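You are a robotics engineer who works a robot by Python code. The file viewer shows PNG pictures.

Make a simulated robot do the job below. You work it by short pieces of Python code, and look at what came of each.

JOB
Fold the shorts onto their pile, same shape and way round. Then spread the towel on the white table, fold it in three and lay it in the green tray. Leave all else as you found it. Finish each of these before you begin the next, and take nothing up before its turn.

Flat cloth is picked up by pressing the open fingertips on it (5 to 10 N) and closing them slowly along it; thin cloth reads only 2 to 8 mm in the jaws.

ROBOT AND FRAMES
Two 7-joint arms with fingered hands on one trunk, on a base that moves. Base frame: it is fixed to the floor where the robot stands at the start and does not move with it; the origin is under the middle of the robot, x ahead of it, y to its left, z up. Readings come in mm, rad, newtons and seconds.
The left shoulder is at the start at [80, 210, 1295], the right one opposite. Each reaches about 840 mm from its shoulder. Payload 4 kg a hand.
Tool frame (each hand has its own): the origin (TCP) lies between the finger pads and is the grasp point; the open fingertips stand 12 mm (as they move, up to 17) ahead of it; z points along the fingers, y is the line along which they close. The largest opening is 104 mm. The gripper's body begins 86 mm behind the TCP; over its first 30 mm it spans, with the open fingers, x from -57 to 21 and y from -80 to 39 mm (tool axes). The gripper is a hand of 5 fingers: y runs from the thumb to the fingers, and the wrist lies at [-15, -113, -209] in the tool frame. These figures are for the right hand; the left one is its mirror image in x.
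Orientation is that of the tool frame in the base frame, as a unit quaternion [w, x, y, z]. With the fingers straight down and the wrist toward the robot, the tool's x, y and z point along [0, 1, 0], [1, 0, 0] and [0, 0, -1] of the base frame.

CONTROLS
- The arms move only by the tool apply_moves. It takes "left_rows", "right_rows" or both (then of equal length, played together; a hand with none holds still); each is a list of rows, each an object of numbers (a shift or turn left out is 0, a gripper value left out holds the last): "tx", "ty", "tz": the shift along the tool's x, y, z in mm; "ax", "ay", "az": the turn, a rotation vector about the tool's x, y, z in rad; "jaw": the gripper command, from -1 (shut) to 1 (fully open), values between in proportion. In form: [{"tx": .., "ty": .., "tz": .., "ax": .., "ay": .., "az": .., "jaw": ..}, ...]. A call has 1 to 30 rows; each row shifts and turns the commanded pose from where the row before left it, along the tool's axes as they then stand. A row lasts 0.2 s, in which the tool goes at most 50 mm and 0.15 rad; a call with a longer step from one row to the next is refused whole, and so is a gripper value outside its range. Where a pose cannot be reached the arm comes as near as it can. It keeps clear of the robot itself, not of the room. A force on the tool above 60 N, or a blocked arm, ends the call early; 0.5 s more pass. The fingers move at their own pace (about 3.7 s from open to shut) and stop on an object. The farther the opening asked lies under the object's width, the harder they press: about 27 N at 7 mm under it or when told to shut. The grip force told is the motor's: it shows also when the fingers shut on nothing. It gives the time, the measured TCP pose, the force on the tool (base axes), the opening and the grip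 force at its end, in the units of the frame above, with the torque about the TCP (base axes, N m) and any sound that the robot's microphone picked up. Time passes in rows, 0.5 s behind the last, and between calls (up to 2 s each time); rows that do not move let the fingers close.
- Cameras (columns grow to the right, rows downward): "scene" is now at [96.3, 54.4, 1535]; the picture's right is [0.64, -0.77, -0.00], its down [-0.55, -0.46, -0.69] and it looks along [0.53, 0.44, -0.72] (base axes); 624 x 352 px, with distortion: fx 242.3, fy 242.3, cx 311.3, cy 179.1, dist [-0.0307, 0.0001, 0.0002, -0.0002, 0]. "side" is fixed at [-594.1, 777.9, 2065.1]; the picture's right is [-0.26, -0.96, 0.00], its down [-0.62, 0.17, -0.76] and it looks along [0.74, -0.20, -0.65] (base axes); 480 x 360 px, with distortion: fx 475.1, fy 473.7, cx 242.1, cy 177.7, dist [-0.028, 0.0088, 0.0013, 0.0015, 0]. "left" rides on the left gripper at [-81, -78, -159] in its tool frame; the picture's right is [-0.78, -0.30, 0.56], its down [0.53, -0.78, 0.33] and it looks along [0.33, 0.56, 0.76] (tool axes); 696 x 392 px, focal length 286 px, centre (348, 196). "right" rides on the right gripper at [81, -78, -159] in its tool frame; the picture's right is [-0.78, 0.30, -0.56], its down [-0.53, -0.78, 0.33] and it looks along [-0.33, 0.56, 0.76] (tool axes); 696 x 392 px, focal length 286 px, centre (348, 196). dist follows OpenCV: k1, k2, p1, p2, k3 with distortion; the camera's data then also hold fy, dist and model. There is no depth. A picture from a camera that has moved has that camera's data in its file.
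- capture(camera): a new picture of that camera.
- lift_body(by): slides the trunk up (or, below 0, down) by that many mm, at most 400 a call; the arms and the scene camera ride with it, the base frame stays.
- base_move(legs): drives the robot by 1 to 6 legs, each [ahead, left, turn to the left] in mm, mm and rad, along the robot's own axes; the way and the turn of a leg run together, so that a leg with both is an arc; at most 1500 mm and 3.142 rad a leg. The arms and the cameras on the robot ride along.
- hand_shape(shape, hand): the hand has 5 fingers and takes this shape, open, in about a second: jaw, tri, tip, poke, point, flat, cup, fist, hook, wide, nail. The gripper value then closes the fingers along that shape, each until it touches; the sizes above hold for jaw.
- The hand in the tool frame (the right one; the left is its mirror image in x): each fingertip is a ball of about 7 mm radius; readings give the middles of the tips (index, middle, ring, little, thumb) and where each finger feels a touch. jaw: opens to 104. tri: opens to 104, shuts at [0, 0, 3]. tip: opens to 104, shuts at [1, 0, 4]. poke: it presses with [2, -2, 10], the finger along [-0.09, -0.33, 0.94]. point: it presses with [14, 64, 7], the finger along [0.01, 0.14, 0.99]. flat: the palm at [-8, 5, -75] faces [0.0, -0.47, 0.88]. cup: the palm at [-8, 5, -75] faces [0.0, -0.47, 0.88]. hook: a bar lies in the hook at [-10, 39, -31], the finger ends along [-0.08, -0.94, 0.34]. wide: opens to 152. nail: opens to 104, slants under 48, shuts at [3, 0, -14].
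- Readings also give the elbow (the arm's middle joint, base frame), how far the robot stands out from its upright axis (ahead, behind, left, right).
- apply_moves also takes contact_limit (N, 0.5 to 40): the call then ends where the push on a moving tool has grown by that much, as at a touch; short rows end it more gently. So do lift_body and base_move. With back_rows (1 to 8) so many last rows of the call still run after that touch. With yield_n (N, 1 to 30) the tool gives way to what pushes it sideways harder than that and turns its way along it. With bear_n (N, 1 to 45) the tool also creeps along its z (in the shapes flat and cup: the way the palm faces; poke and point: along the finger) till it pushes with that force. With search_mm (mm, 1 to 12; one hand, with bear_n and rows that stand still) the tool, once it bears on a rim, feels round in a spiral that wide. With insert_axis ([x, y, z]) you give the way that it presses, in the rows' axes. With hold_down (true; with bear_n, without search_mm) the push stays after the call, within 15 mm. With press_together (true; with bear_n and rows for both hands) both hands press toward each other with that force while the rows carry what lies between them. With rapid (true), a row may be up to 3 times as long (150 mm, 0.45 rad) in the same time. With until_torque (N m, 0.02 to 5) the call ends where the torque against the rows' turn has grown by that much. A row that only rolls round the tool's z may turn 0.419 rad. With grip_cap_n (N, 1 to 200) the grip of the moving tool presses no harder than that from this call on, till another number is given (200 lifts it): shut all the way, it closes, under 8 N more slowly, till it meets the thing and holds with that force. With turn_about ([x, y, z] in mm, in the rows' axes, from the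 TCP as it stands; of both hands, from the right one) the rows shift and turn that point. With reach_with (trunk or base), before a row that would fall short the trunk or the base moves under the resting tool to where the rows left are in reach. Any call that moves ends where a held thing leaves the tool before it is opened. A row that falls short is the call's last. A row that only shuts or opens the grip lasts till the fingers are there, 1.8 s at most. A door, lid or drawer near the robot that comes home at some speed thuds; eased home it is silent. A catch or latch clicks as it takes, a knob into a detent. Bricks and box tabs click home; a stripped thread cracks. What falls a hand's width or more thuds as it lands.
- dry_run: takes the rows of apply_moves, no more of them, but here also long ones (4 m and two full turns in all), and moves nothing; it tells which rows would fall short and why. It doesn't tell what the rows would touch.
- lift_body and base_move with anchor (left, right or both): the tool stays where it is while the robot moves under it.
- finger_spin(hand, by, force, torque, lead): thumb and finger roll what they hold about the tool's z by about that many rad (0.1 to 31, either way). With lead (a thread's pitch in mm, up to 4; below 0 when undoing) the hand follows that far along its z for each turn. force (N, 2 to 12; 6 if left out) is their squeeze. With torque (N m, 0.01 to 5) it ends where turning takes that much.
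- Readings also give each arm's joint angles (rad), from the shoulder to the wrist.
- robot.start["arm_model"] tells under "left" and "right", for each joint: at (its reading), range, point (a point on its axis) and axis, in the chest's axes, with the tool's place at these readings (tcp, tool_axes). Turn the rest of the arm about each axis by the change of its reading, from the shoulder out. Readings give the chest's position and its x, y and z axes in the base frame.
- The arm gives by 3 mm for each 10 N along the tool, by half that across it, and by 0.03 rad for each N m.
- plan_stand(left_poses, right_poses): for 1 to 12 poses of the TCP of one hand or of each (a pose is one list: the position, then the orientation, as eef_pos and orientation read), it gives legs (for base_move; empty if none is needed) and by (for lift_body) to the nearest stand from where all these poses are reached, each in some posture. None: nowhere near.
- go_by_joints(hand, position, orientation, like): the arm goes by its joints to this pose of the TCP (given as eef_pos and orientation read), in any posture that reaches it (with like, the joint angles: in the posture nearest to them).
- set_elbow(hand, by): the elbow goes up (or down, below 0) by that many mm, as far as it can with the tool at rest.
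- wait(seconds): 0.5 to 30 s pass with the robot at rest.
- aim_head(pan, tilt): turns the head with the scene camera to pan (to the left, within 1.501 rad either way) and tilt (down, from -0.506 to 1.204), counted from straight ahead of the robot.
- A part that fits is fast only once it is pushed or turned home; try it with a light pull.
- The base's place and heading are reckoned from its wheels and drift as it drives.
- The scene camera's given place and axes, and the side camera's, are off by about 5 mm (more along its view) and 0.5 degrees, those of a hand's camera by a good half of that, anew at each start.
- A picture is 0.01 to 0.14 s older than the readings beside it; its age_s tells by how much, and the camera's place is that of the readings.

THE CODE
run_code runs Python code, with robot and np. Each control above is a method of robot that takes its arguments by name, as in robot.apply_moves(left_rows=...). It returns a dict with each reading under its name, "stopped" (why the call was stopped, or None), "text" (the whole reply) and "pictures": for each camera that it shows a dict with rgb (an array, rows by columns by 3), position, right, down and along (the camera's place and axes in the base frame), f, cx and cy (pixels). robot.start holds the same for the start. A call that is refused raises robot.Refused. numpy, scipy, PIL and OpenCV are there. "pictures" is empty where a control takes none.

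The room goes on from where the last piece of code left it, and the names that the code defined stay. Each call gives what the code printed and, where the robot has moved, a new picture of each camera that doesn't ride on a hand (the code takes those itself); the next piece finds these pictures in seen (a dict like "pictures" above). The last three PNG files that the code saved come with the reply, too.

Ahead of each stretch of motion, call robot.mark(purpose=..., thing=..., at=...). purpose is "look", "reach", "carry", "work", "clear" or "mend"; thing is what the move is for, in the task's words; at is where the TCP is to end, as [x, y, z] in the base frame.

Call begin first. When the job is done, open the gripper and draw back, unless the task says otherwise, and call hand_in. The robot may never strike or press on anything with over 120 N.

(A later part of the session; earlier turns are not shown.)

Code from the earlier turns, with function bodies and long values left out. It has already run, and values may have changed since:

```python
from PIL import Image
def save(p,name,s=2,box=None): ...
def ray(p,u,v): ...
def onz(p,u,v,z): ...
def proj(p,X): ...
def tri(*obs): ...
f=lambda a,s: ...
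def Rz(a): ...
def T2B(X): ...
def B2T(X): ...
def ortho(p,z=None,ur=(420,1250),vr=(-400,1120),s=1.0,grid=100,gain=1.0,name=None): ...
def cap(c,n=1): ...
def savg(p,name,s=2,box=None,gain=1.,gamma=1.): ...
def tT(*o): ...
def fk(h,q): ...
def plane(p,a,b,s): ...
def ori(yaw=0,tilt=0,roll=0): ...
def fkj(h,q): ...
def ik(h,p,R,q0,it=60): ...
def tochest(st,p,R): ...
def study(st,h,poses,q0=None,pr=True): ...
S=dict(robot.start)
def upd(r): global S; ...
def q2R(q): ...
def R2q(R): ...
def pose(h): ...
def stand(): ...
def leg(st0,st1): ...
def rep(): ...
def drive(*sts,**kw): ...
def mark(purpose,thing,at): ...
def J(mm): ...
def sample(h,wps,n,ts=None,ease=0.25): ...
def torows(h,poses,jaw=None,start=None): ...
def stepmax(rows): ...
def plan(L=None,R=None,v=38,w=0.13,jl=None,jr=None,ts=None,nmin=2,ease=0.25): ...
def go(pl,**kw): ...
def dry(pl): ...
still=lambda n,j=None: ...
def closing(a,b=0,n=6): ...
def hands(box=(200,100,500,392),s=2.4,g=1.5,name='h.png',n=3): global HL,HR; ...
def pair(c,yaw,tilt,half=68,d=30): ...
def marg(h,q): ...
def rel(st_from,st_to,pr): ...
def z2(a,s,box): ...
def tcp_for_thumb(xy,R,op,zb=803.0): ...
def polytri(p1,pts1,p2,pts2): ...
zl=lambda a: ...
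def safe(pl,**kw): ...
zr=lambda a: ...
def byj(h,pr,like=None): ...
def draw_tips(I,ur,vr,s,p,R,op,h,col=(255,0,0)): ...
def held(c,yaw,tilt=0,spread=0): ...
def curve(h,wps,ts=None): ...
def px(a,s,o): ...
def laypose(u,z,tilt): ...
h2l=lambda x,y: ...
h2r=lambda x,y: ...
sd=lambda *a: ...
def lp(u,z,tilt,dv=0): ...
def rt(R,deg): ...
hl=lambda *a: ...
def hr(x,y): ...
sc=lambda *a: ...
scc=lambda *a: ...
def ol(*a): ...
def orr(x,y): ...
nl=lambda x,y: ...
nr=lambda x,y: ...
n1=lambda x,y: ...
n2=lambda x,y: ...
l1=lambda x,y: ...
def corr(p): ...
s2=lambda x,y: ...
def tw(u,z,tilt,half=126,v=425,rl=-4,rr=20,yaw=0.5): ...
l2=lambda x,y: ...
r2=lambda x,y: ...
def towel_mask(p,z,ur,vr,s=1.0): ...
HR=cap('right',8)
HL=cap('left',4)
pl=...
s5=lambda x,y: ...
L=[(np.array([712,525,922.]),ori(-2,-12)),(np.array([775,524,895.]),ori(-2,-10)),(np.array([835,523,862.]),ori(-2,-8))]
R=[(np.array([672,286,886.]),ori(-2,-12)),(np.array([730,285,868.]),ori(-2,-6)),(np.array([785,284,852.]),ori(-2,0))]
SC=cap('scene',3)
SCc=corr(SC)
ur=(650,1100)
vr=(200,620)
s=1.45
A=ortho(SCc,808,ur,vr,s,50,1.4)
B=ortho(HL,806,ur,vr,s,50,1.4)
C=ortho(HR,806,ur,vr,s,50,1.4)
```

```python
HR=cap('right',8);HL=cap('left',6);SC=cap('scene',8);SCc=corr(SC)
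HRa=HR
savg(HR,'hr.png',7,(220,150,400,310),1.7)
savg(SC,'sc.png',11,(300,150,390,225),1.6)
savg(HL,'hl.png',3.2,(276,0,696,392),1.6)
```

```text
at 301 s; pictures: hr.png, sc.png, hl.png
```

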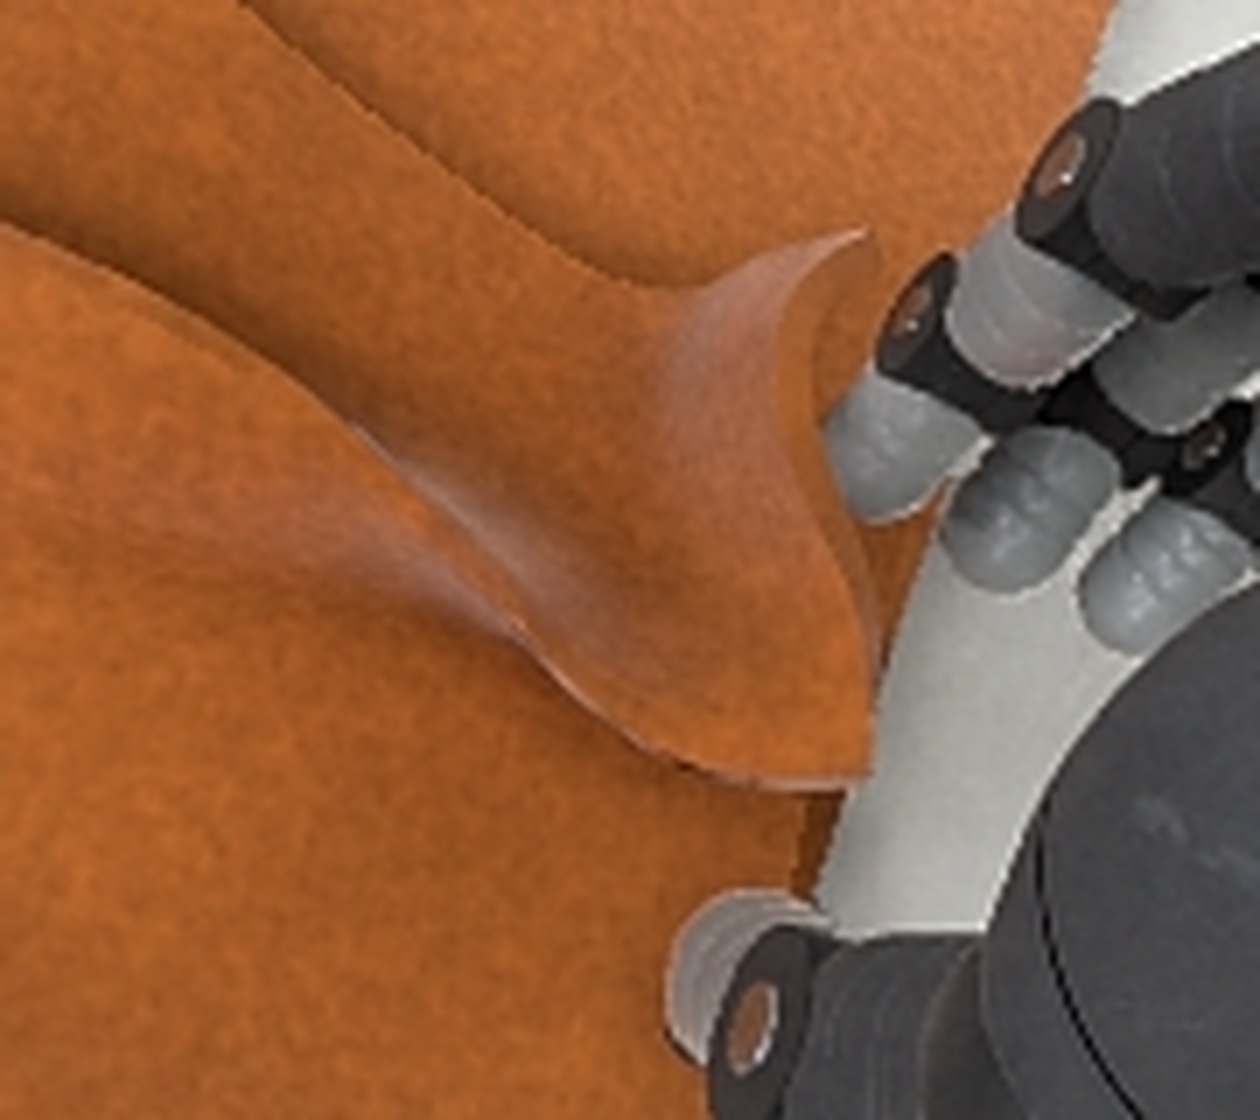

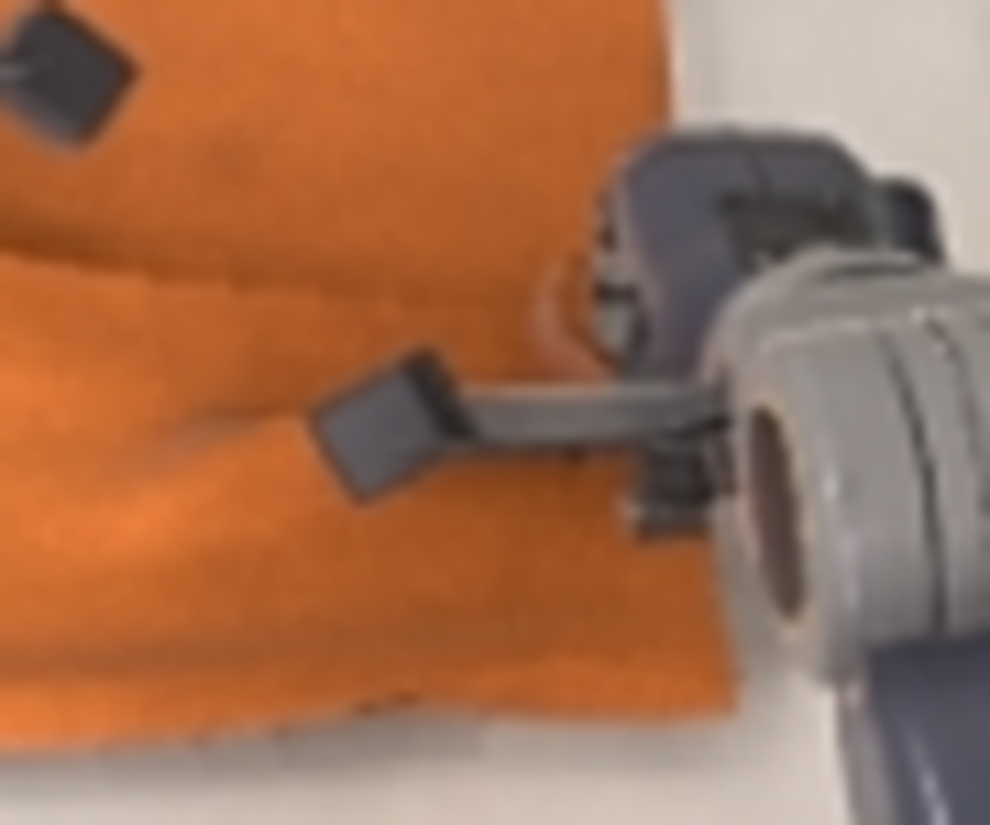

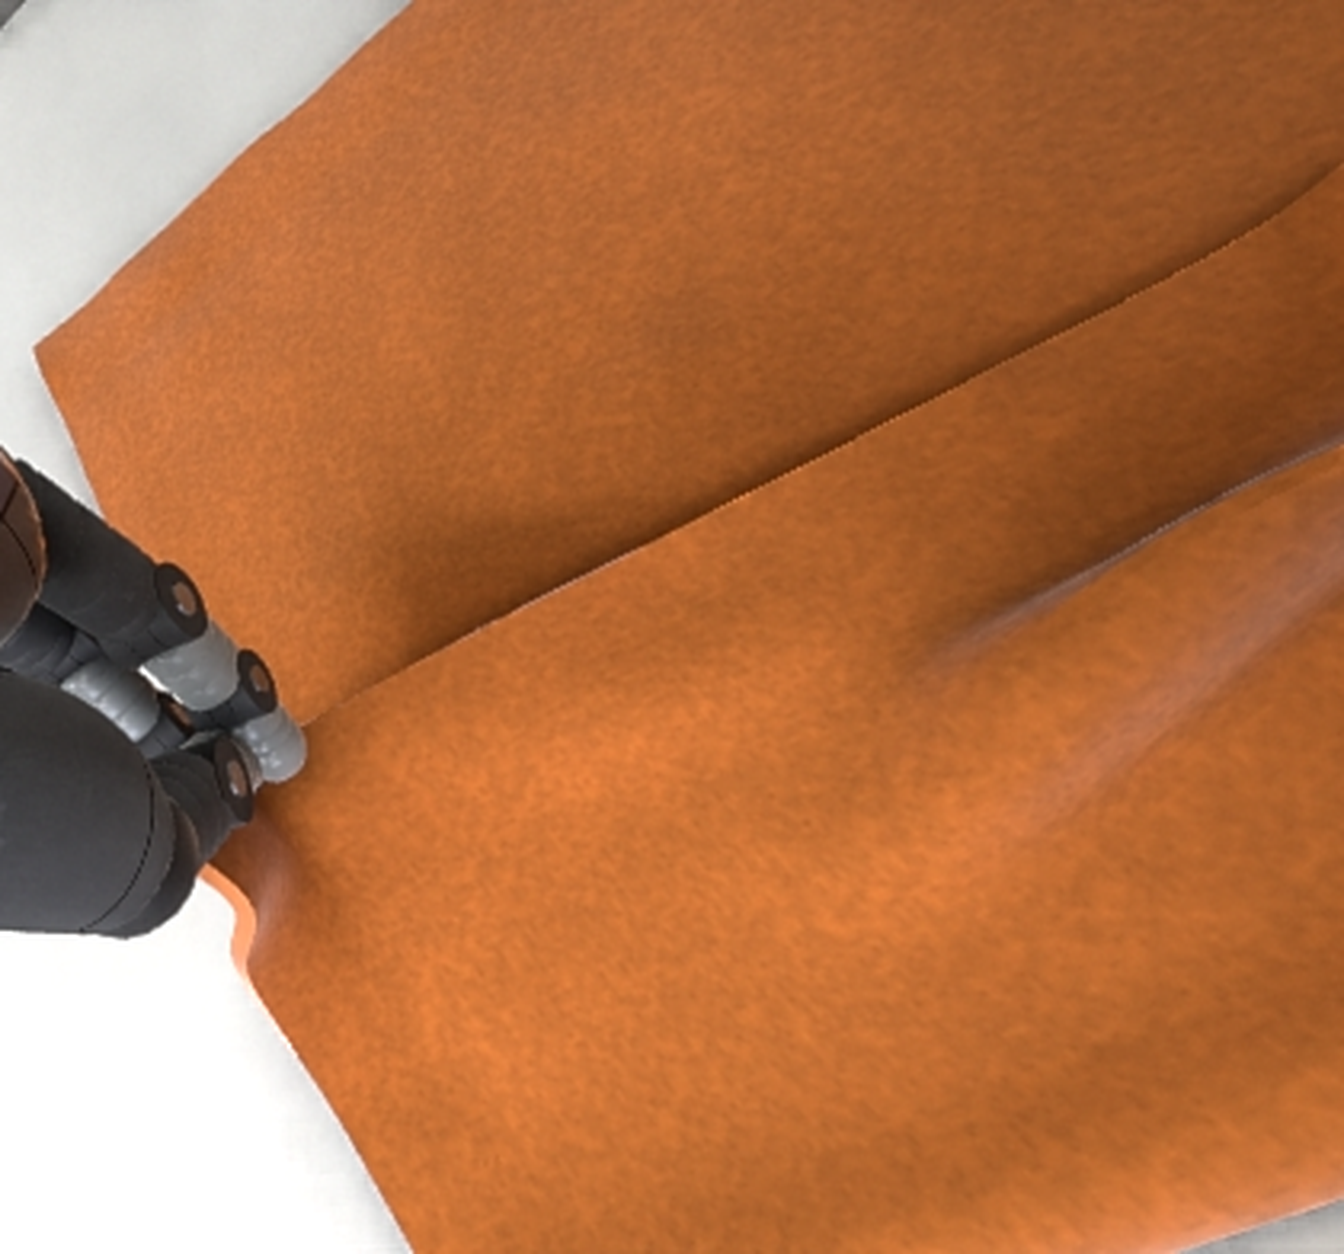

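```python
a7=lambda x,y:(HRa,*px((x,y),7,(220,150))); s11=lambda x,y:(SCc,*px((x,y),11,(300,150)))
print('tip',tT(a7(865,232),s11(568,255)),tT(a7(865,232),s11(560,262)))
for z in (815,825,835,845):
    print(z,[B2T(onz(*a7(*q),z)).round() for q in ((865,232),(780,340),(820,530),(870,775),(660,290))])
p,R=pose('right'); print([(p+R@np.array(t)).round() for t in S['right_fingertips']])
```

```text
tip (array([842., 296., 837.]), [0.1, 0.1]) (array([834., 300., 848.]), [0.1, 0.1])
815 [array([858., 287., 815.]), array([837., 292., 815.]), array([818., 279., 815.]), array([793., 262., 815.]), array([834., 309., 815.])]
825 [array([851., 291., 825.]), array([831., 296., 825.]), array([812., 283., 825.]), array([789., 268., 825.]), array([828., 312., 825.])]
835 [array([843., 295., 835.]), array([824., 300., 835.]), array([807., 288., 835.]), array([785., 273., 835.]), array([822., 315., 835.])]
845 [array([836., 299., 845.]), array([818., 304., 845.]), array([801., 292., 845.]), array([780., 278., 845.]), array([815., 318., 845.])]
[array([811., 289., 848.]), array([812., 273., 848.]), array([811., 257., 852.]), array([814., 241., 864.]), array([757., 285., 848.])]
at 301 s; pictures: none, as the robot has not moved
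```

```python
mark('mend','towel',(832,297,824))
R=[(np.array([800,288,866.]),ori(-4,0)),(np.array([834,296,862.]),ori(-8,0))]
r=safe(plan(R=R,v=12,w=0.08,jr=lambda n:[26]*n)); rep()
HR=cap('right',6)
savg(HR,'hr.png',7,(220,170,400,330),1.7)
```

```text
t 302.9 stopped None stand [3.8600e+02 4.2060e+02 1.0000e-01 1.2951e+03]
left [835.6 522.1 860.7] z [-0.14  0.01 -0.99] y [ 0.99 -0.04 -0.14] F [-1.1 -0.8 -0.8] open 0.0 grip 27.4 elb [493. 666. 998.] q [ 0.47  0.17 -0.9   1.69 -0.06 -1.34  0.4 ]
right [834.1 295.5 862. ] z [ 0.  0. -1.] y [ 0.99 -0.15  0.  ] F [-0.1 -0.3 -0.5] open 26.3 grip 0.0 elb [438. 214. 996.] q [ 0.44 -0.04 -0.73  1.79 -0.3  -1.17  0.47]
at 303 s; pictures: scene, side, hr.png
```

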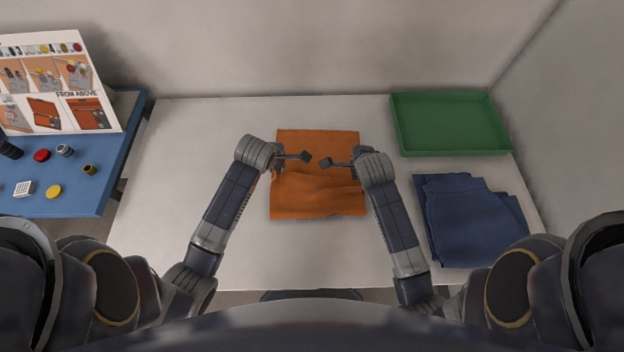

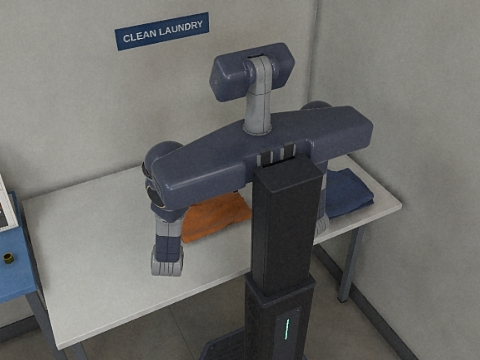

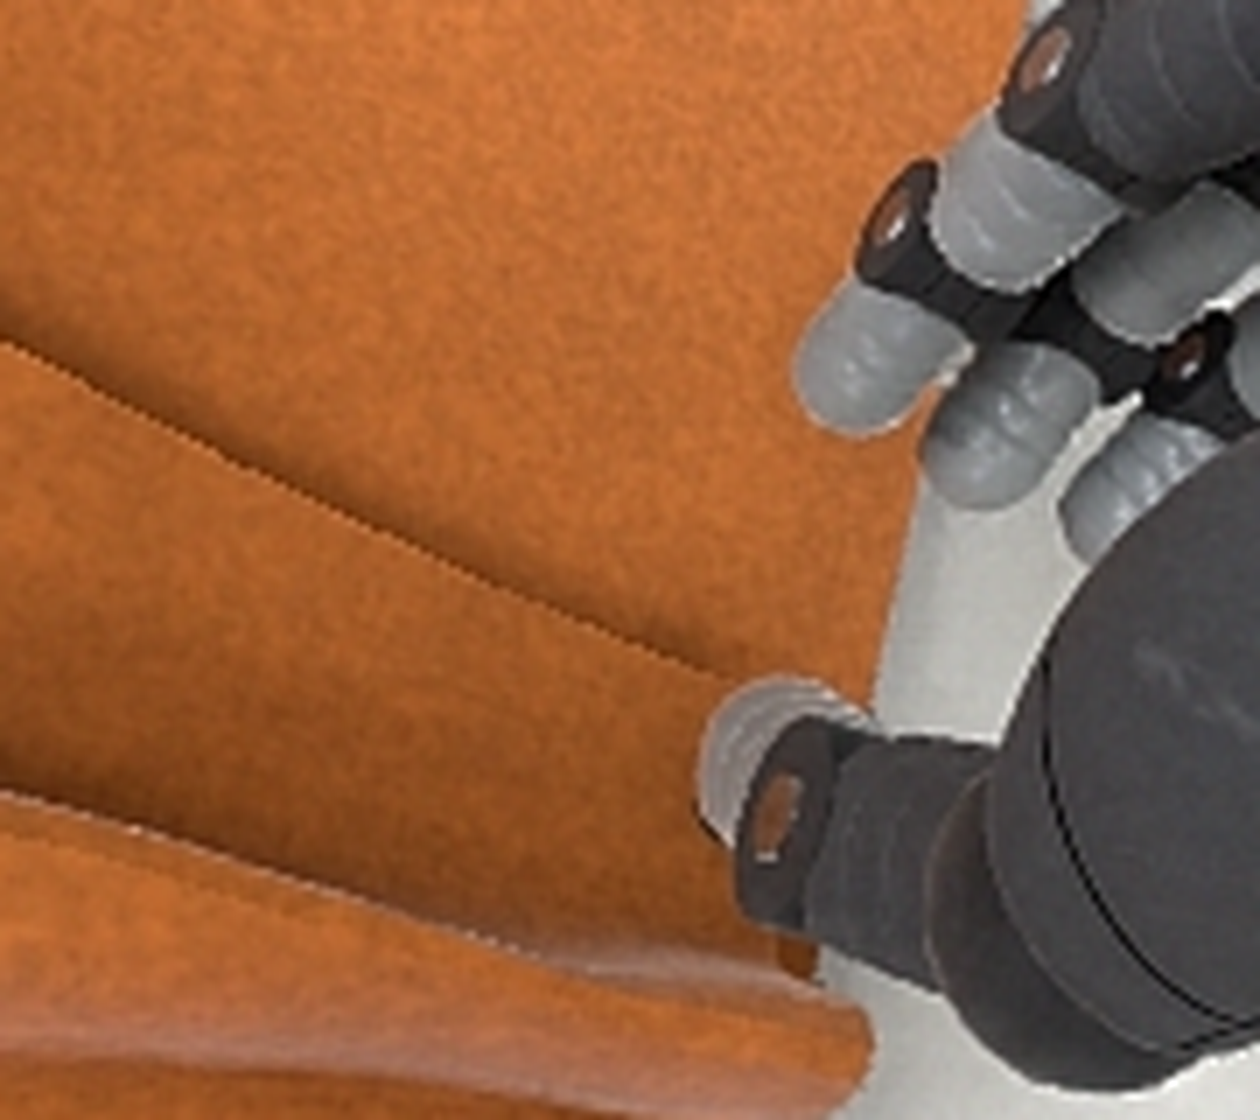

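```python
HL=cap('left',4);SC=cap('scene',6);SCc=corr(SC)
ur=(670,900);vr=(230,580);s=2.4
A=ortho(SCc,812,ur,vr,s,20,1.5);C=ortho(HR,812,ur,vr,s,20,1.5)
Image.fromarray(np.hstack([np.array(A),np.array(C)])).save('o.png')
savg(HR,'hr.png',3,(0,100,420,392),1.6)
```

```text
at 303 s; pictures: o.png, hr.png
```

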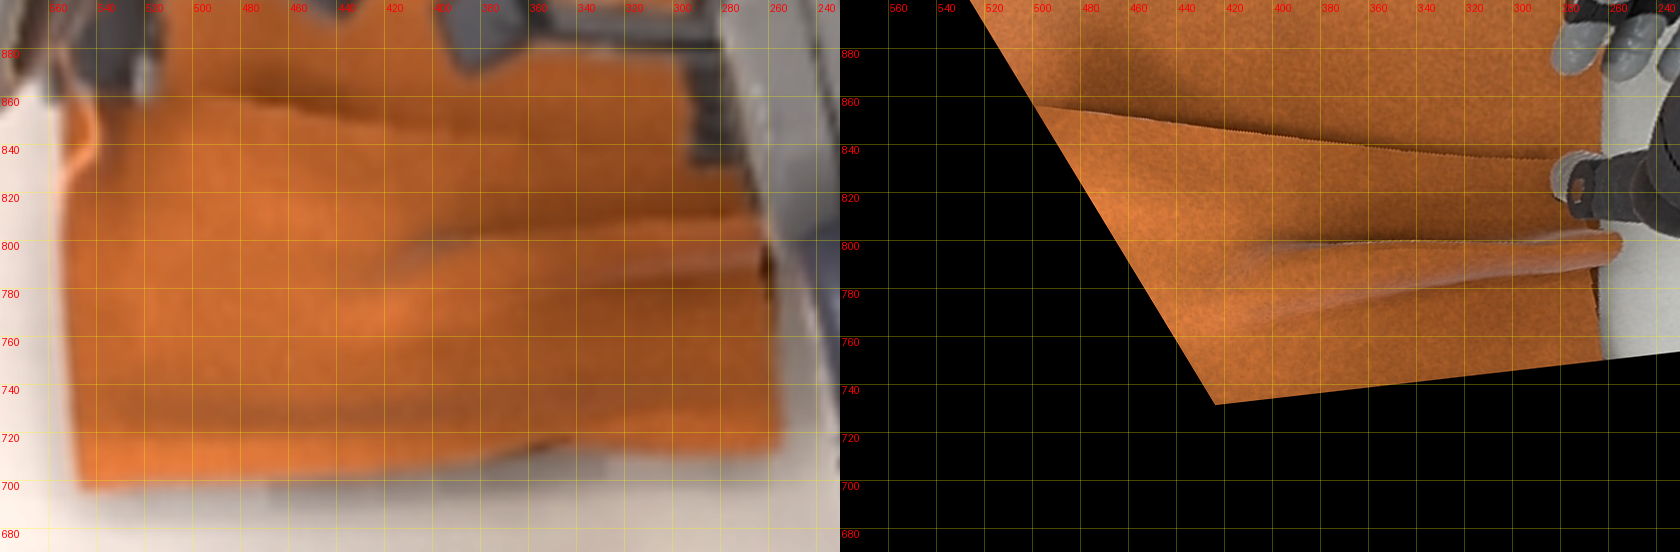

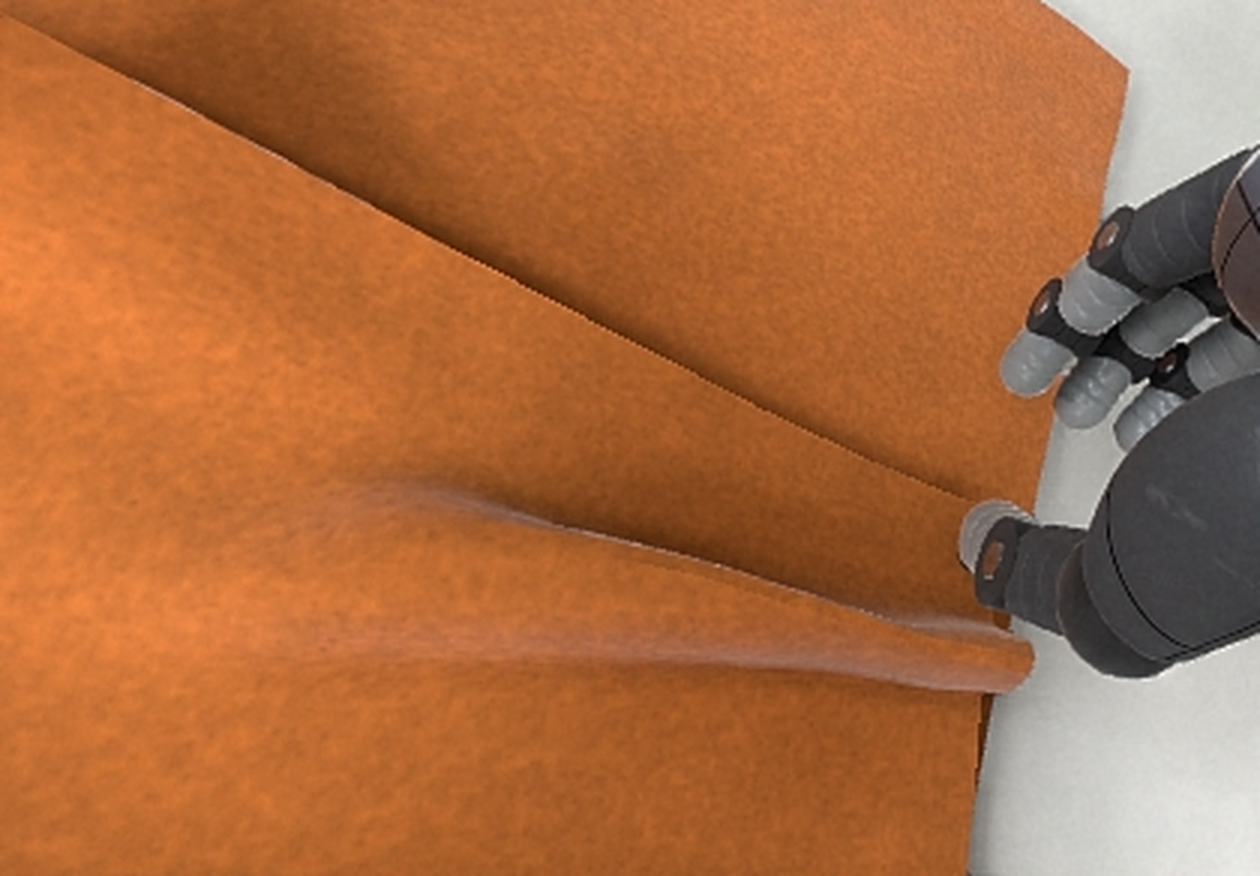

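```python
L=[(np.array([850,523,845.]),ori(-2,-8)),(np.array([858,523,823.]),ori(-2,-6))]
R=[(np.array([798,301,856.]),ori(-2,0)),(np.array([794,302,824.]),ori(-2,0.5))]
r=safe(plan(L=L,R=R,v=11,w=0.08,jr=lambda n:[38]*n)); rep()
rows=still(4)+[dict(ty=-1.45,jaw=J(x)) for x in np.linspace(38,85,10)[1:]]+still(1)
r=upd(robot.apply_moves(right_rows=rows,bear_n=5)); rep()
hands(box=(0,0,696,392),s=1.3,g=1.2)
SC=cap('scene',3); SCc=corr(SC)
ur=(650,1100);vr=(200,620);s=1.45
A=ortho(SCc,808,ur,vr,s,50,1.4);B=ortho(HL,806,ur,vr,s,50,1.4);C=ortho(HR,806,ur,vr,s,50,1.4)
Image.fromarray(np.hstack([np.array(A),np.array(B),np.array(C)])).save('o.png')
```

```text
t 305.4 stopped None stand [3.8600e+02 4.2060e+02 1.0000e-01 1.2951e+03]
left [857.1 522.8 823.8] z [-0.11 -0.   -0.99] y [ 0.99 -0.03 -0.11] F [-0.4  1.2  0.5] open 0.0 grip 26.8 elb [497. 668. 998.] q [ 0.46  0.18 -0.89  1.54 -0.07 -1.16  0.43]
right [793.8 302.2 824.4] z [ 0.01 -0.   -1.  ] y [ 1.   -0.03  0.01] F [ 1.2  0.2 -0.5] open 37.1 grip 0.0 elb [ 382.  241. 1008.] q [ 0.43 -0.25 -0.62  1.79 -0.3  -0.95  0.26]
t 308.7 stopped None stand [3.8600e+02 4.2060e+02 1.0000e-01 1.2952e+03]
left [857.  522.9 824.1] z [-0.11 -0.   -0.99] y [ 0.99 -0.03 -0.11] F [-0.4  1.2  0.5] open 0.0 grip 26.8 elb [497. 668. 998.] q [ 0.46  0.18 -0.89  1.54 -0.07 -1.16  0.43]
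right [781.3 302.2 817.9] z [ 0.01 -0.   -1.  ] y [ 1.   -0.03  0.01] F [0.  0.  7.6] open 80.3 grip 8.1 elb [ 368.  247. 1014.] q [ 0.43 -0.3  -0.6   1.8  -0.31 -0.91  0.24]
at 310 s; pictures: scene, side, h.png, o.png
```

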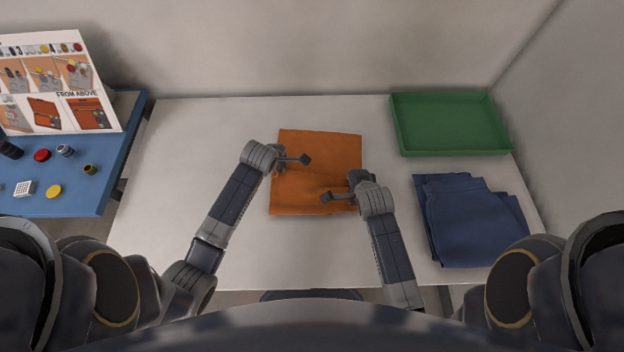

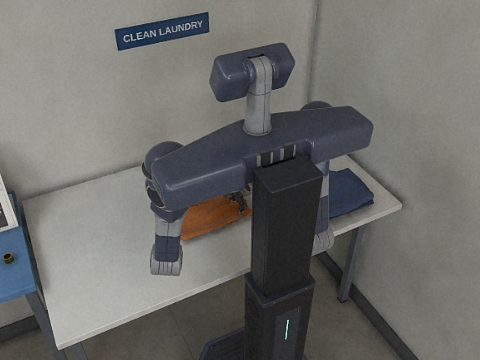

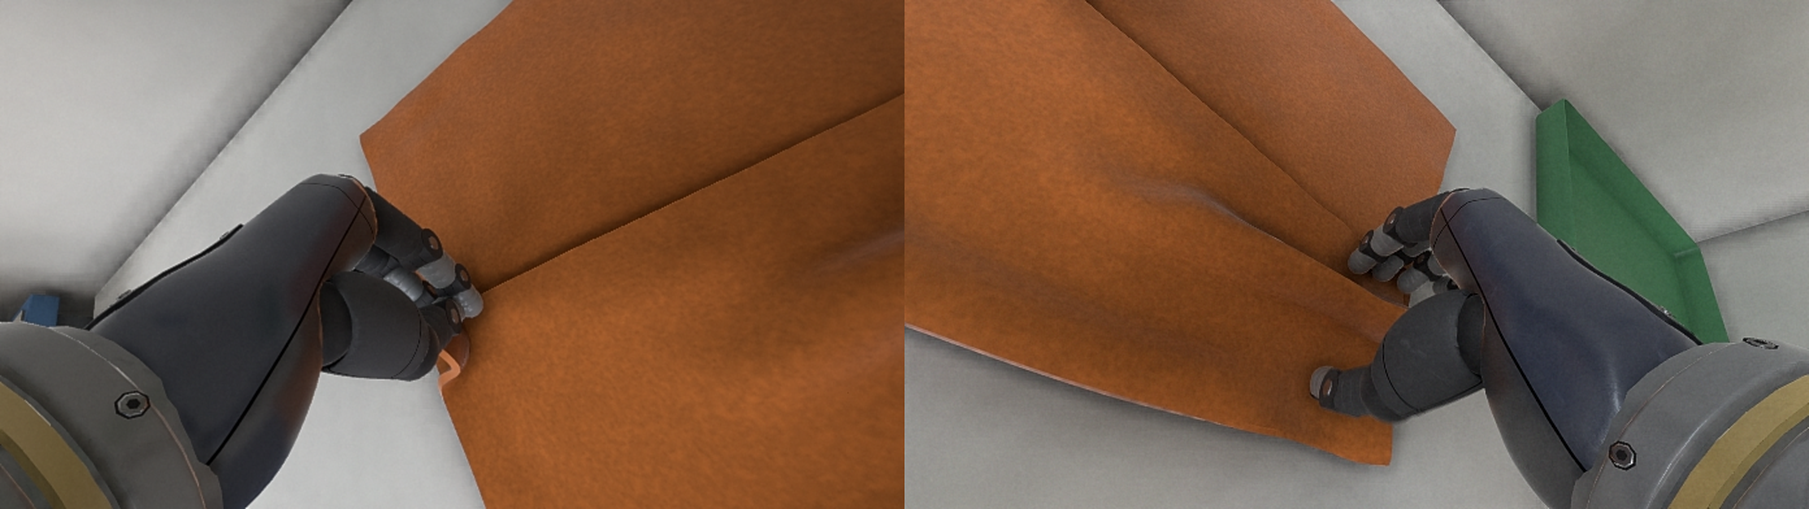

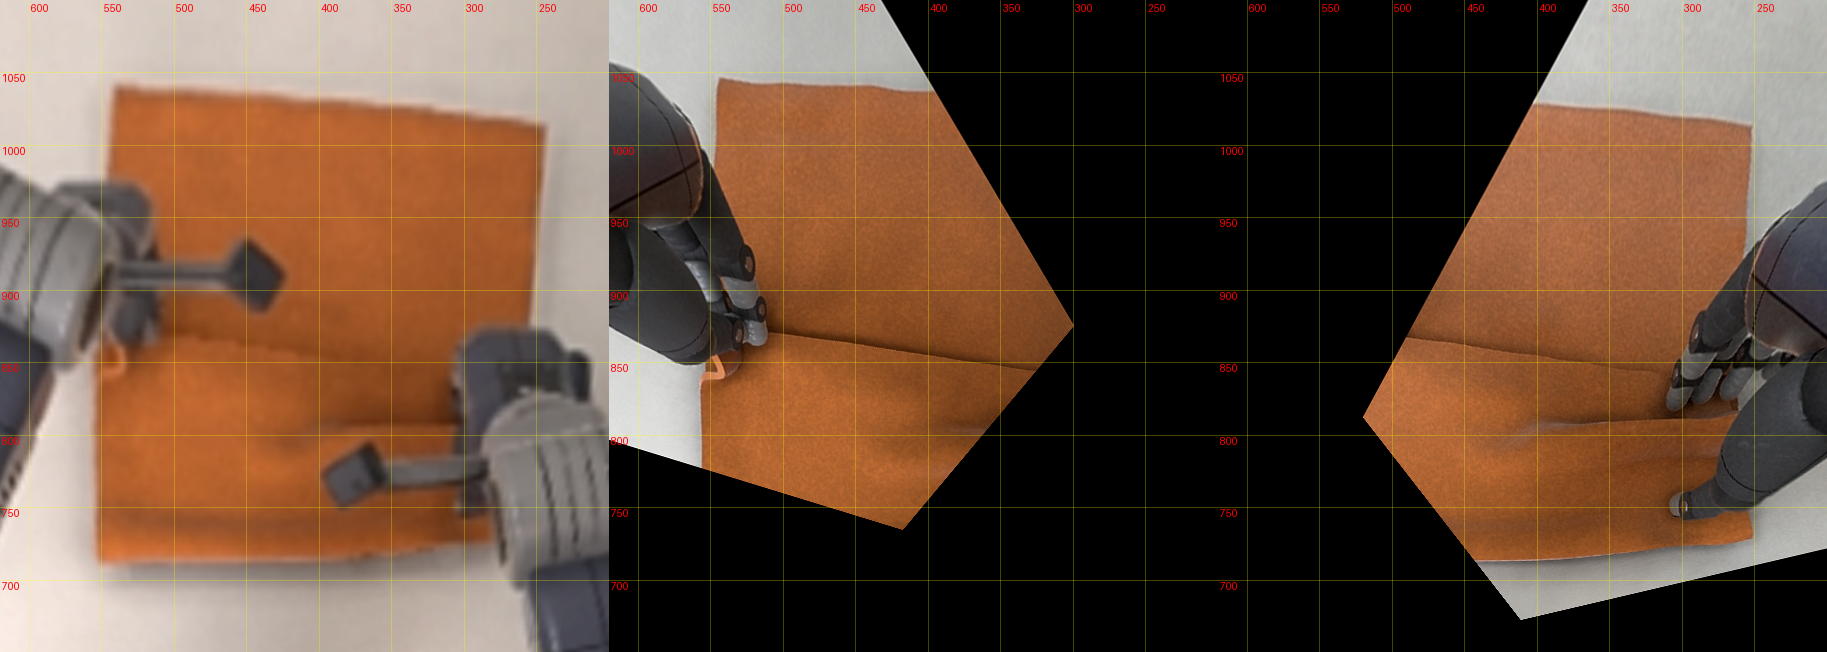

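```python
R=[(np.array([782,302,835.]),ori(-2,0.5)),(np.array([792,298,872.]),ori(-2,0))]
r=safe(plan(R=R,v=10,w=0.08,jr=lambda n:[None,None]+[64]*(n-2))); rep()
HR=cap('right',6);HL=cap('left',4);SC=cap('scene',6);SCc=corr(SC)
ur=(650,1100);vr=(200,620);s=1.45
A=ortho(SCc,808,ur,vr,s,50,1.4);B=ortho(HL,806,ur,vr,s,50,1.4);C=ortho(HR,806,ur,vr,s,50,1.4)
Image.fromarray(np.hstack([np.array(A),np.array(B),np.array(C)])).save('o.png')
savg(HR,'hr.png',3.4,(0,60,420,392),1.6)
```

```text
t 311.5 stopped None stand [3.8600e+02 4.2060e+02 1.0000e-01 1.2951e+03]
left [857.3 522.8 823.9] z [-0.11 -0.   -0.99] y [ 0.99 -0.03 -0.11] F [-0.4  0.5  0.7] open 0.0 grip 26.8 elb [497. 668. 998.] q [ 0.46  0.18 -0.89  1.54 -0.07 -1.16  0.43]
right [792.3 298.3 868.4] z [ 0.  0. -1.] y [ 1.   -0.04  0.  ] F [-0.3  0.3 -0.6] open 61.9 grip 0.1 elb [ 389.  236. 1006.] q [ 0.42 -0.22 -0.64  1.92 -0.28 -1.12  0.24]
at 311 s; pictures: scene, side, o.png, hr.png
```

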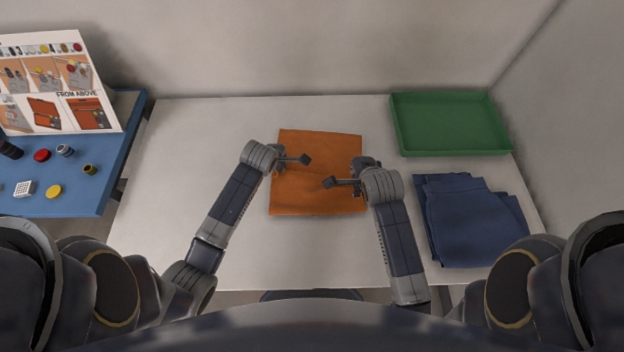

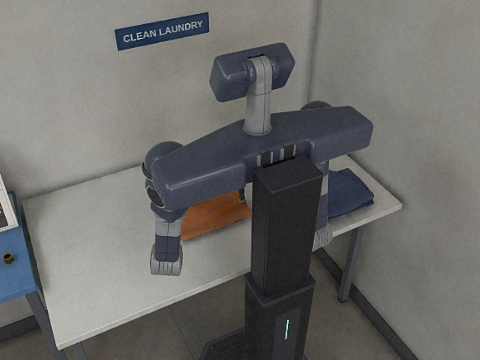

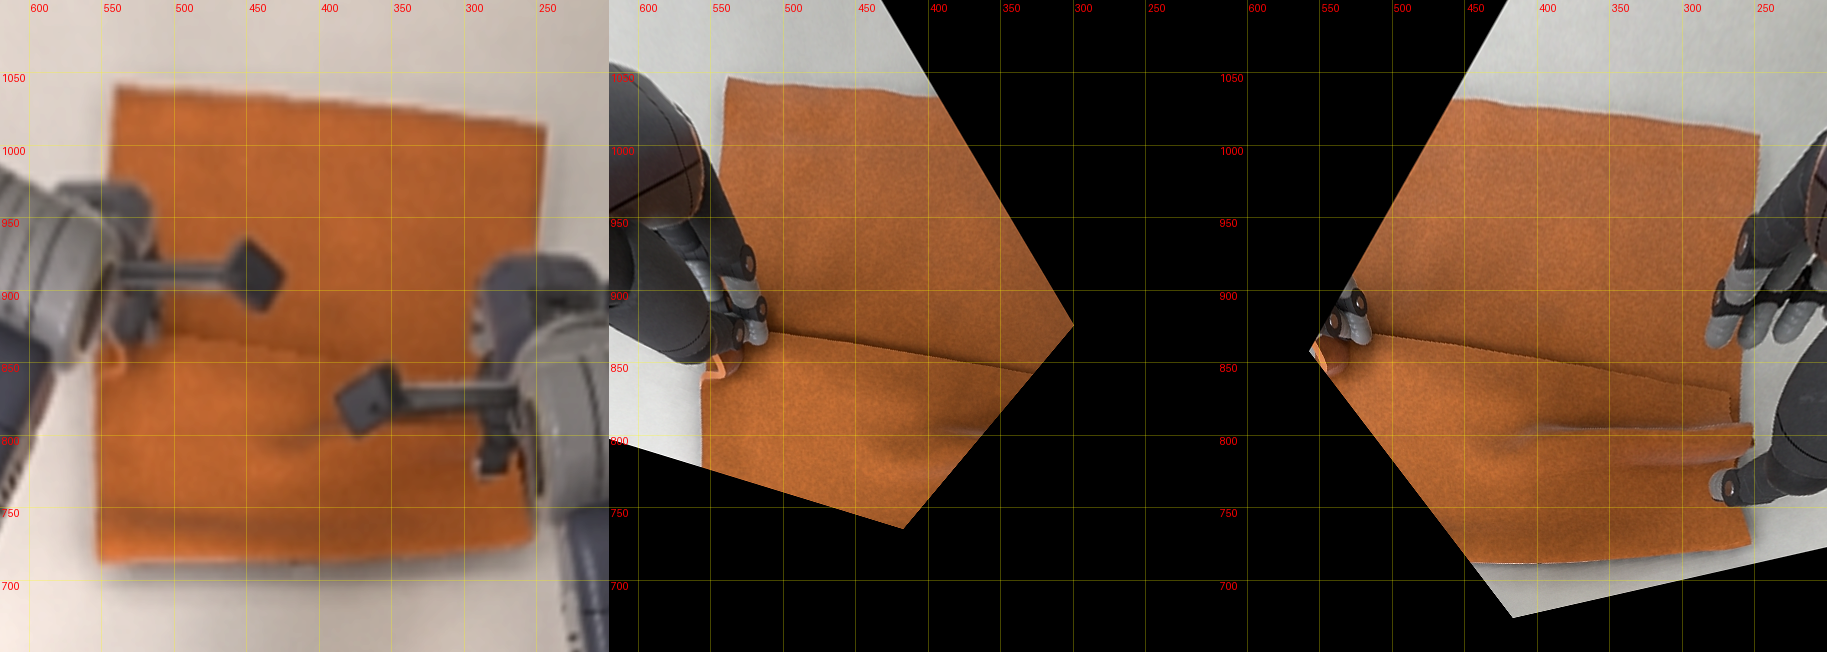

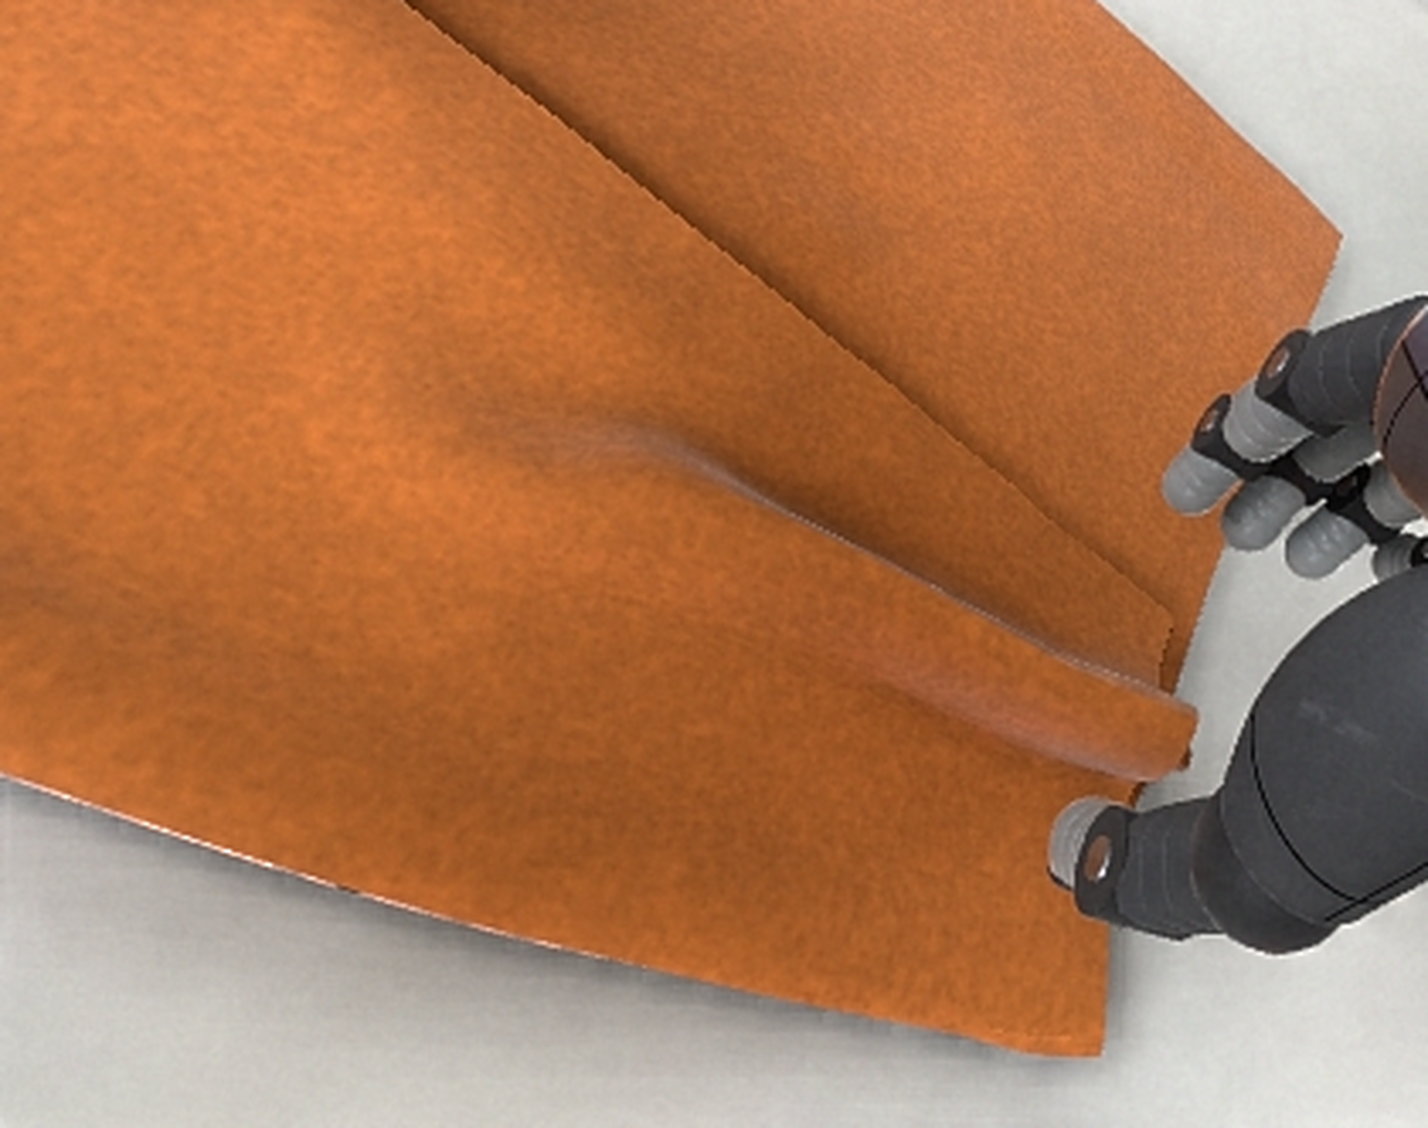

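```python
mark('mend','towel',(805,497,970))
L=[(np.array([842,518,885.]),ori(-2,-8)),(np.array([808,497,968.]),ori(-2,-8))]
r=safe(plan(L=L,v=16,w=0.08)); rep()
HR=cap('right',4);HL=cap('left',4);SC=cap('scene',4);SCc=corr(SC)
savg(SC,'sc.png',6,(240,100,400,240),1.5)
savg(HR,'hr.png',3.2,(0,0,420,392),1.6)
savg(HL,'hl.png',2.2,None,1.5)
```

```text
t 314.4 stopped None stand [3.8600e+02 4.2060e+02 1.0000e-01 1.2951e+03]
left [807.9 496.5 967.3] z [-0.14  0.01 -0.99] y [ 0.99 -0.03 -0.14] F [-3.2 -2.  -2.7] open 0.0 grip 26.8 elb [ 545.  675. 1008.] q [ 0.29  0.34 -0.86  1.96 -0.01 -1.74  0.56]
right [792.3 298.2 868.1] z [ 0.  0. -1.] y [ 1.   -0.04  0.  ] F [-0.3  0.2 -0.5] open 61.9 grip 0.0 elb [ 389.  236. 1006.] q [ 0.42 -0.22 -0.64  1.92 -0.28 -1.11  0.24]
at 315 s; pictures: scene, side, sc.png, hr.png, hl.png
```

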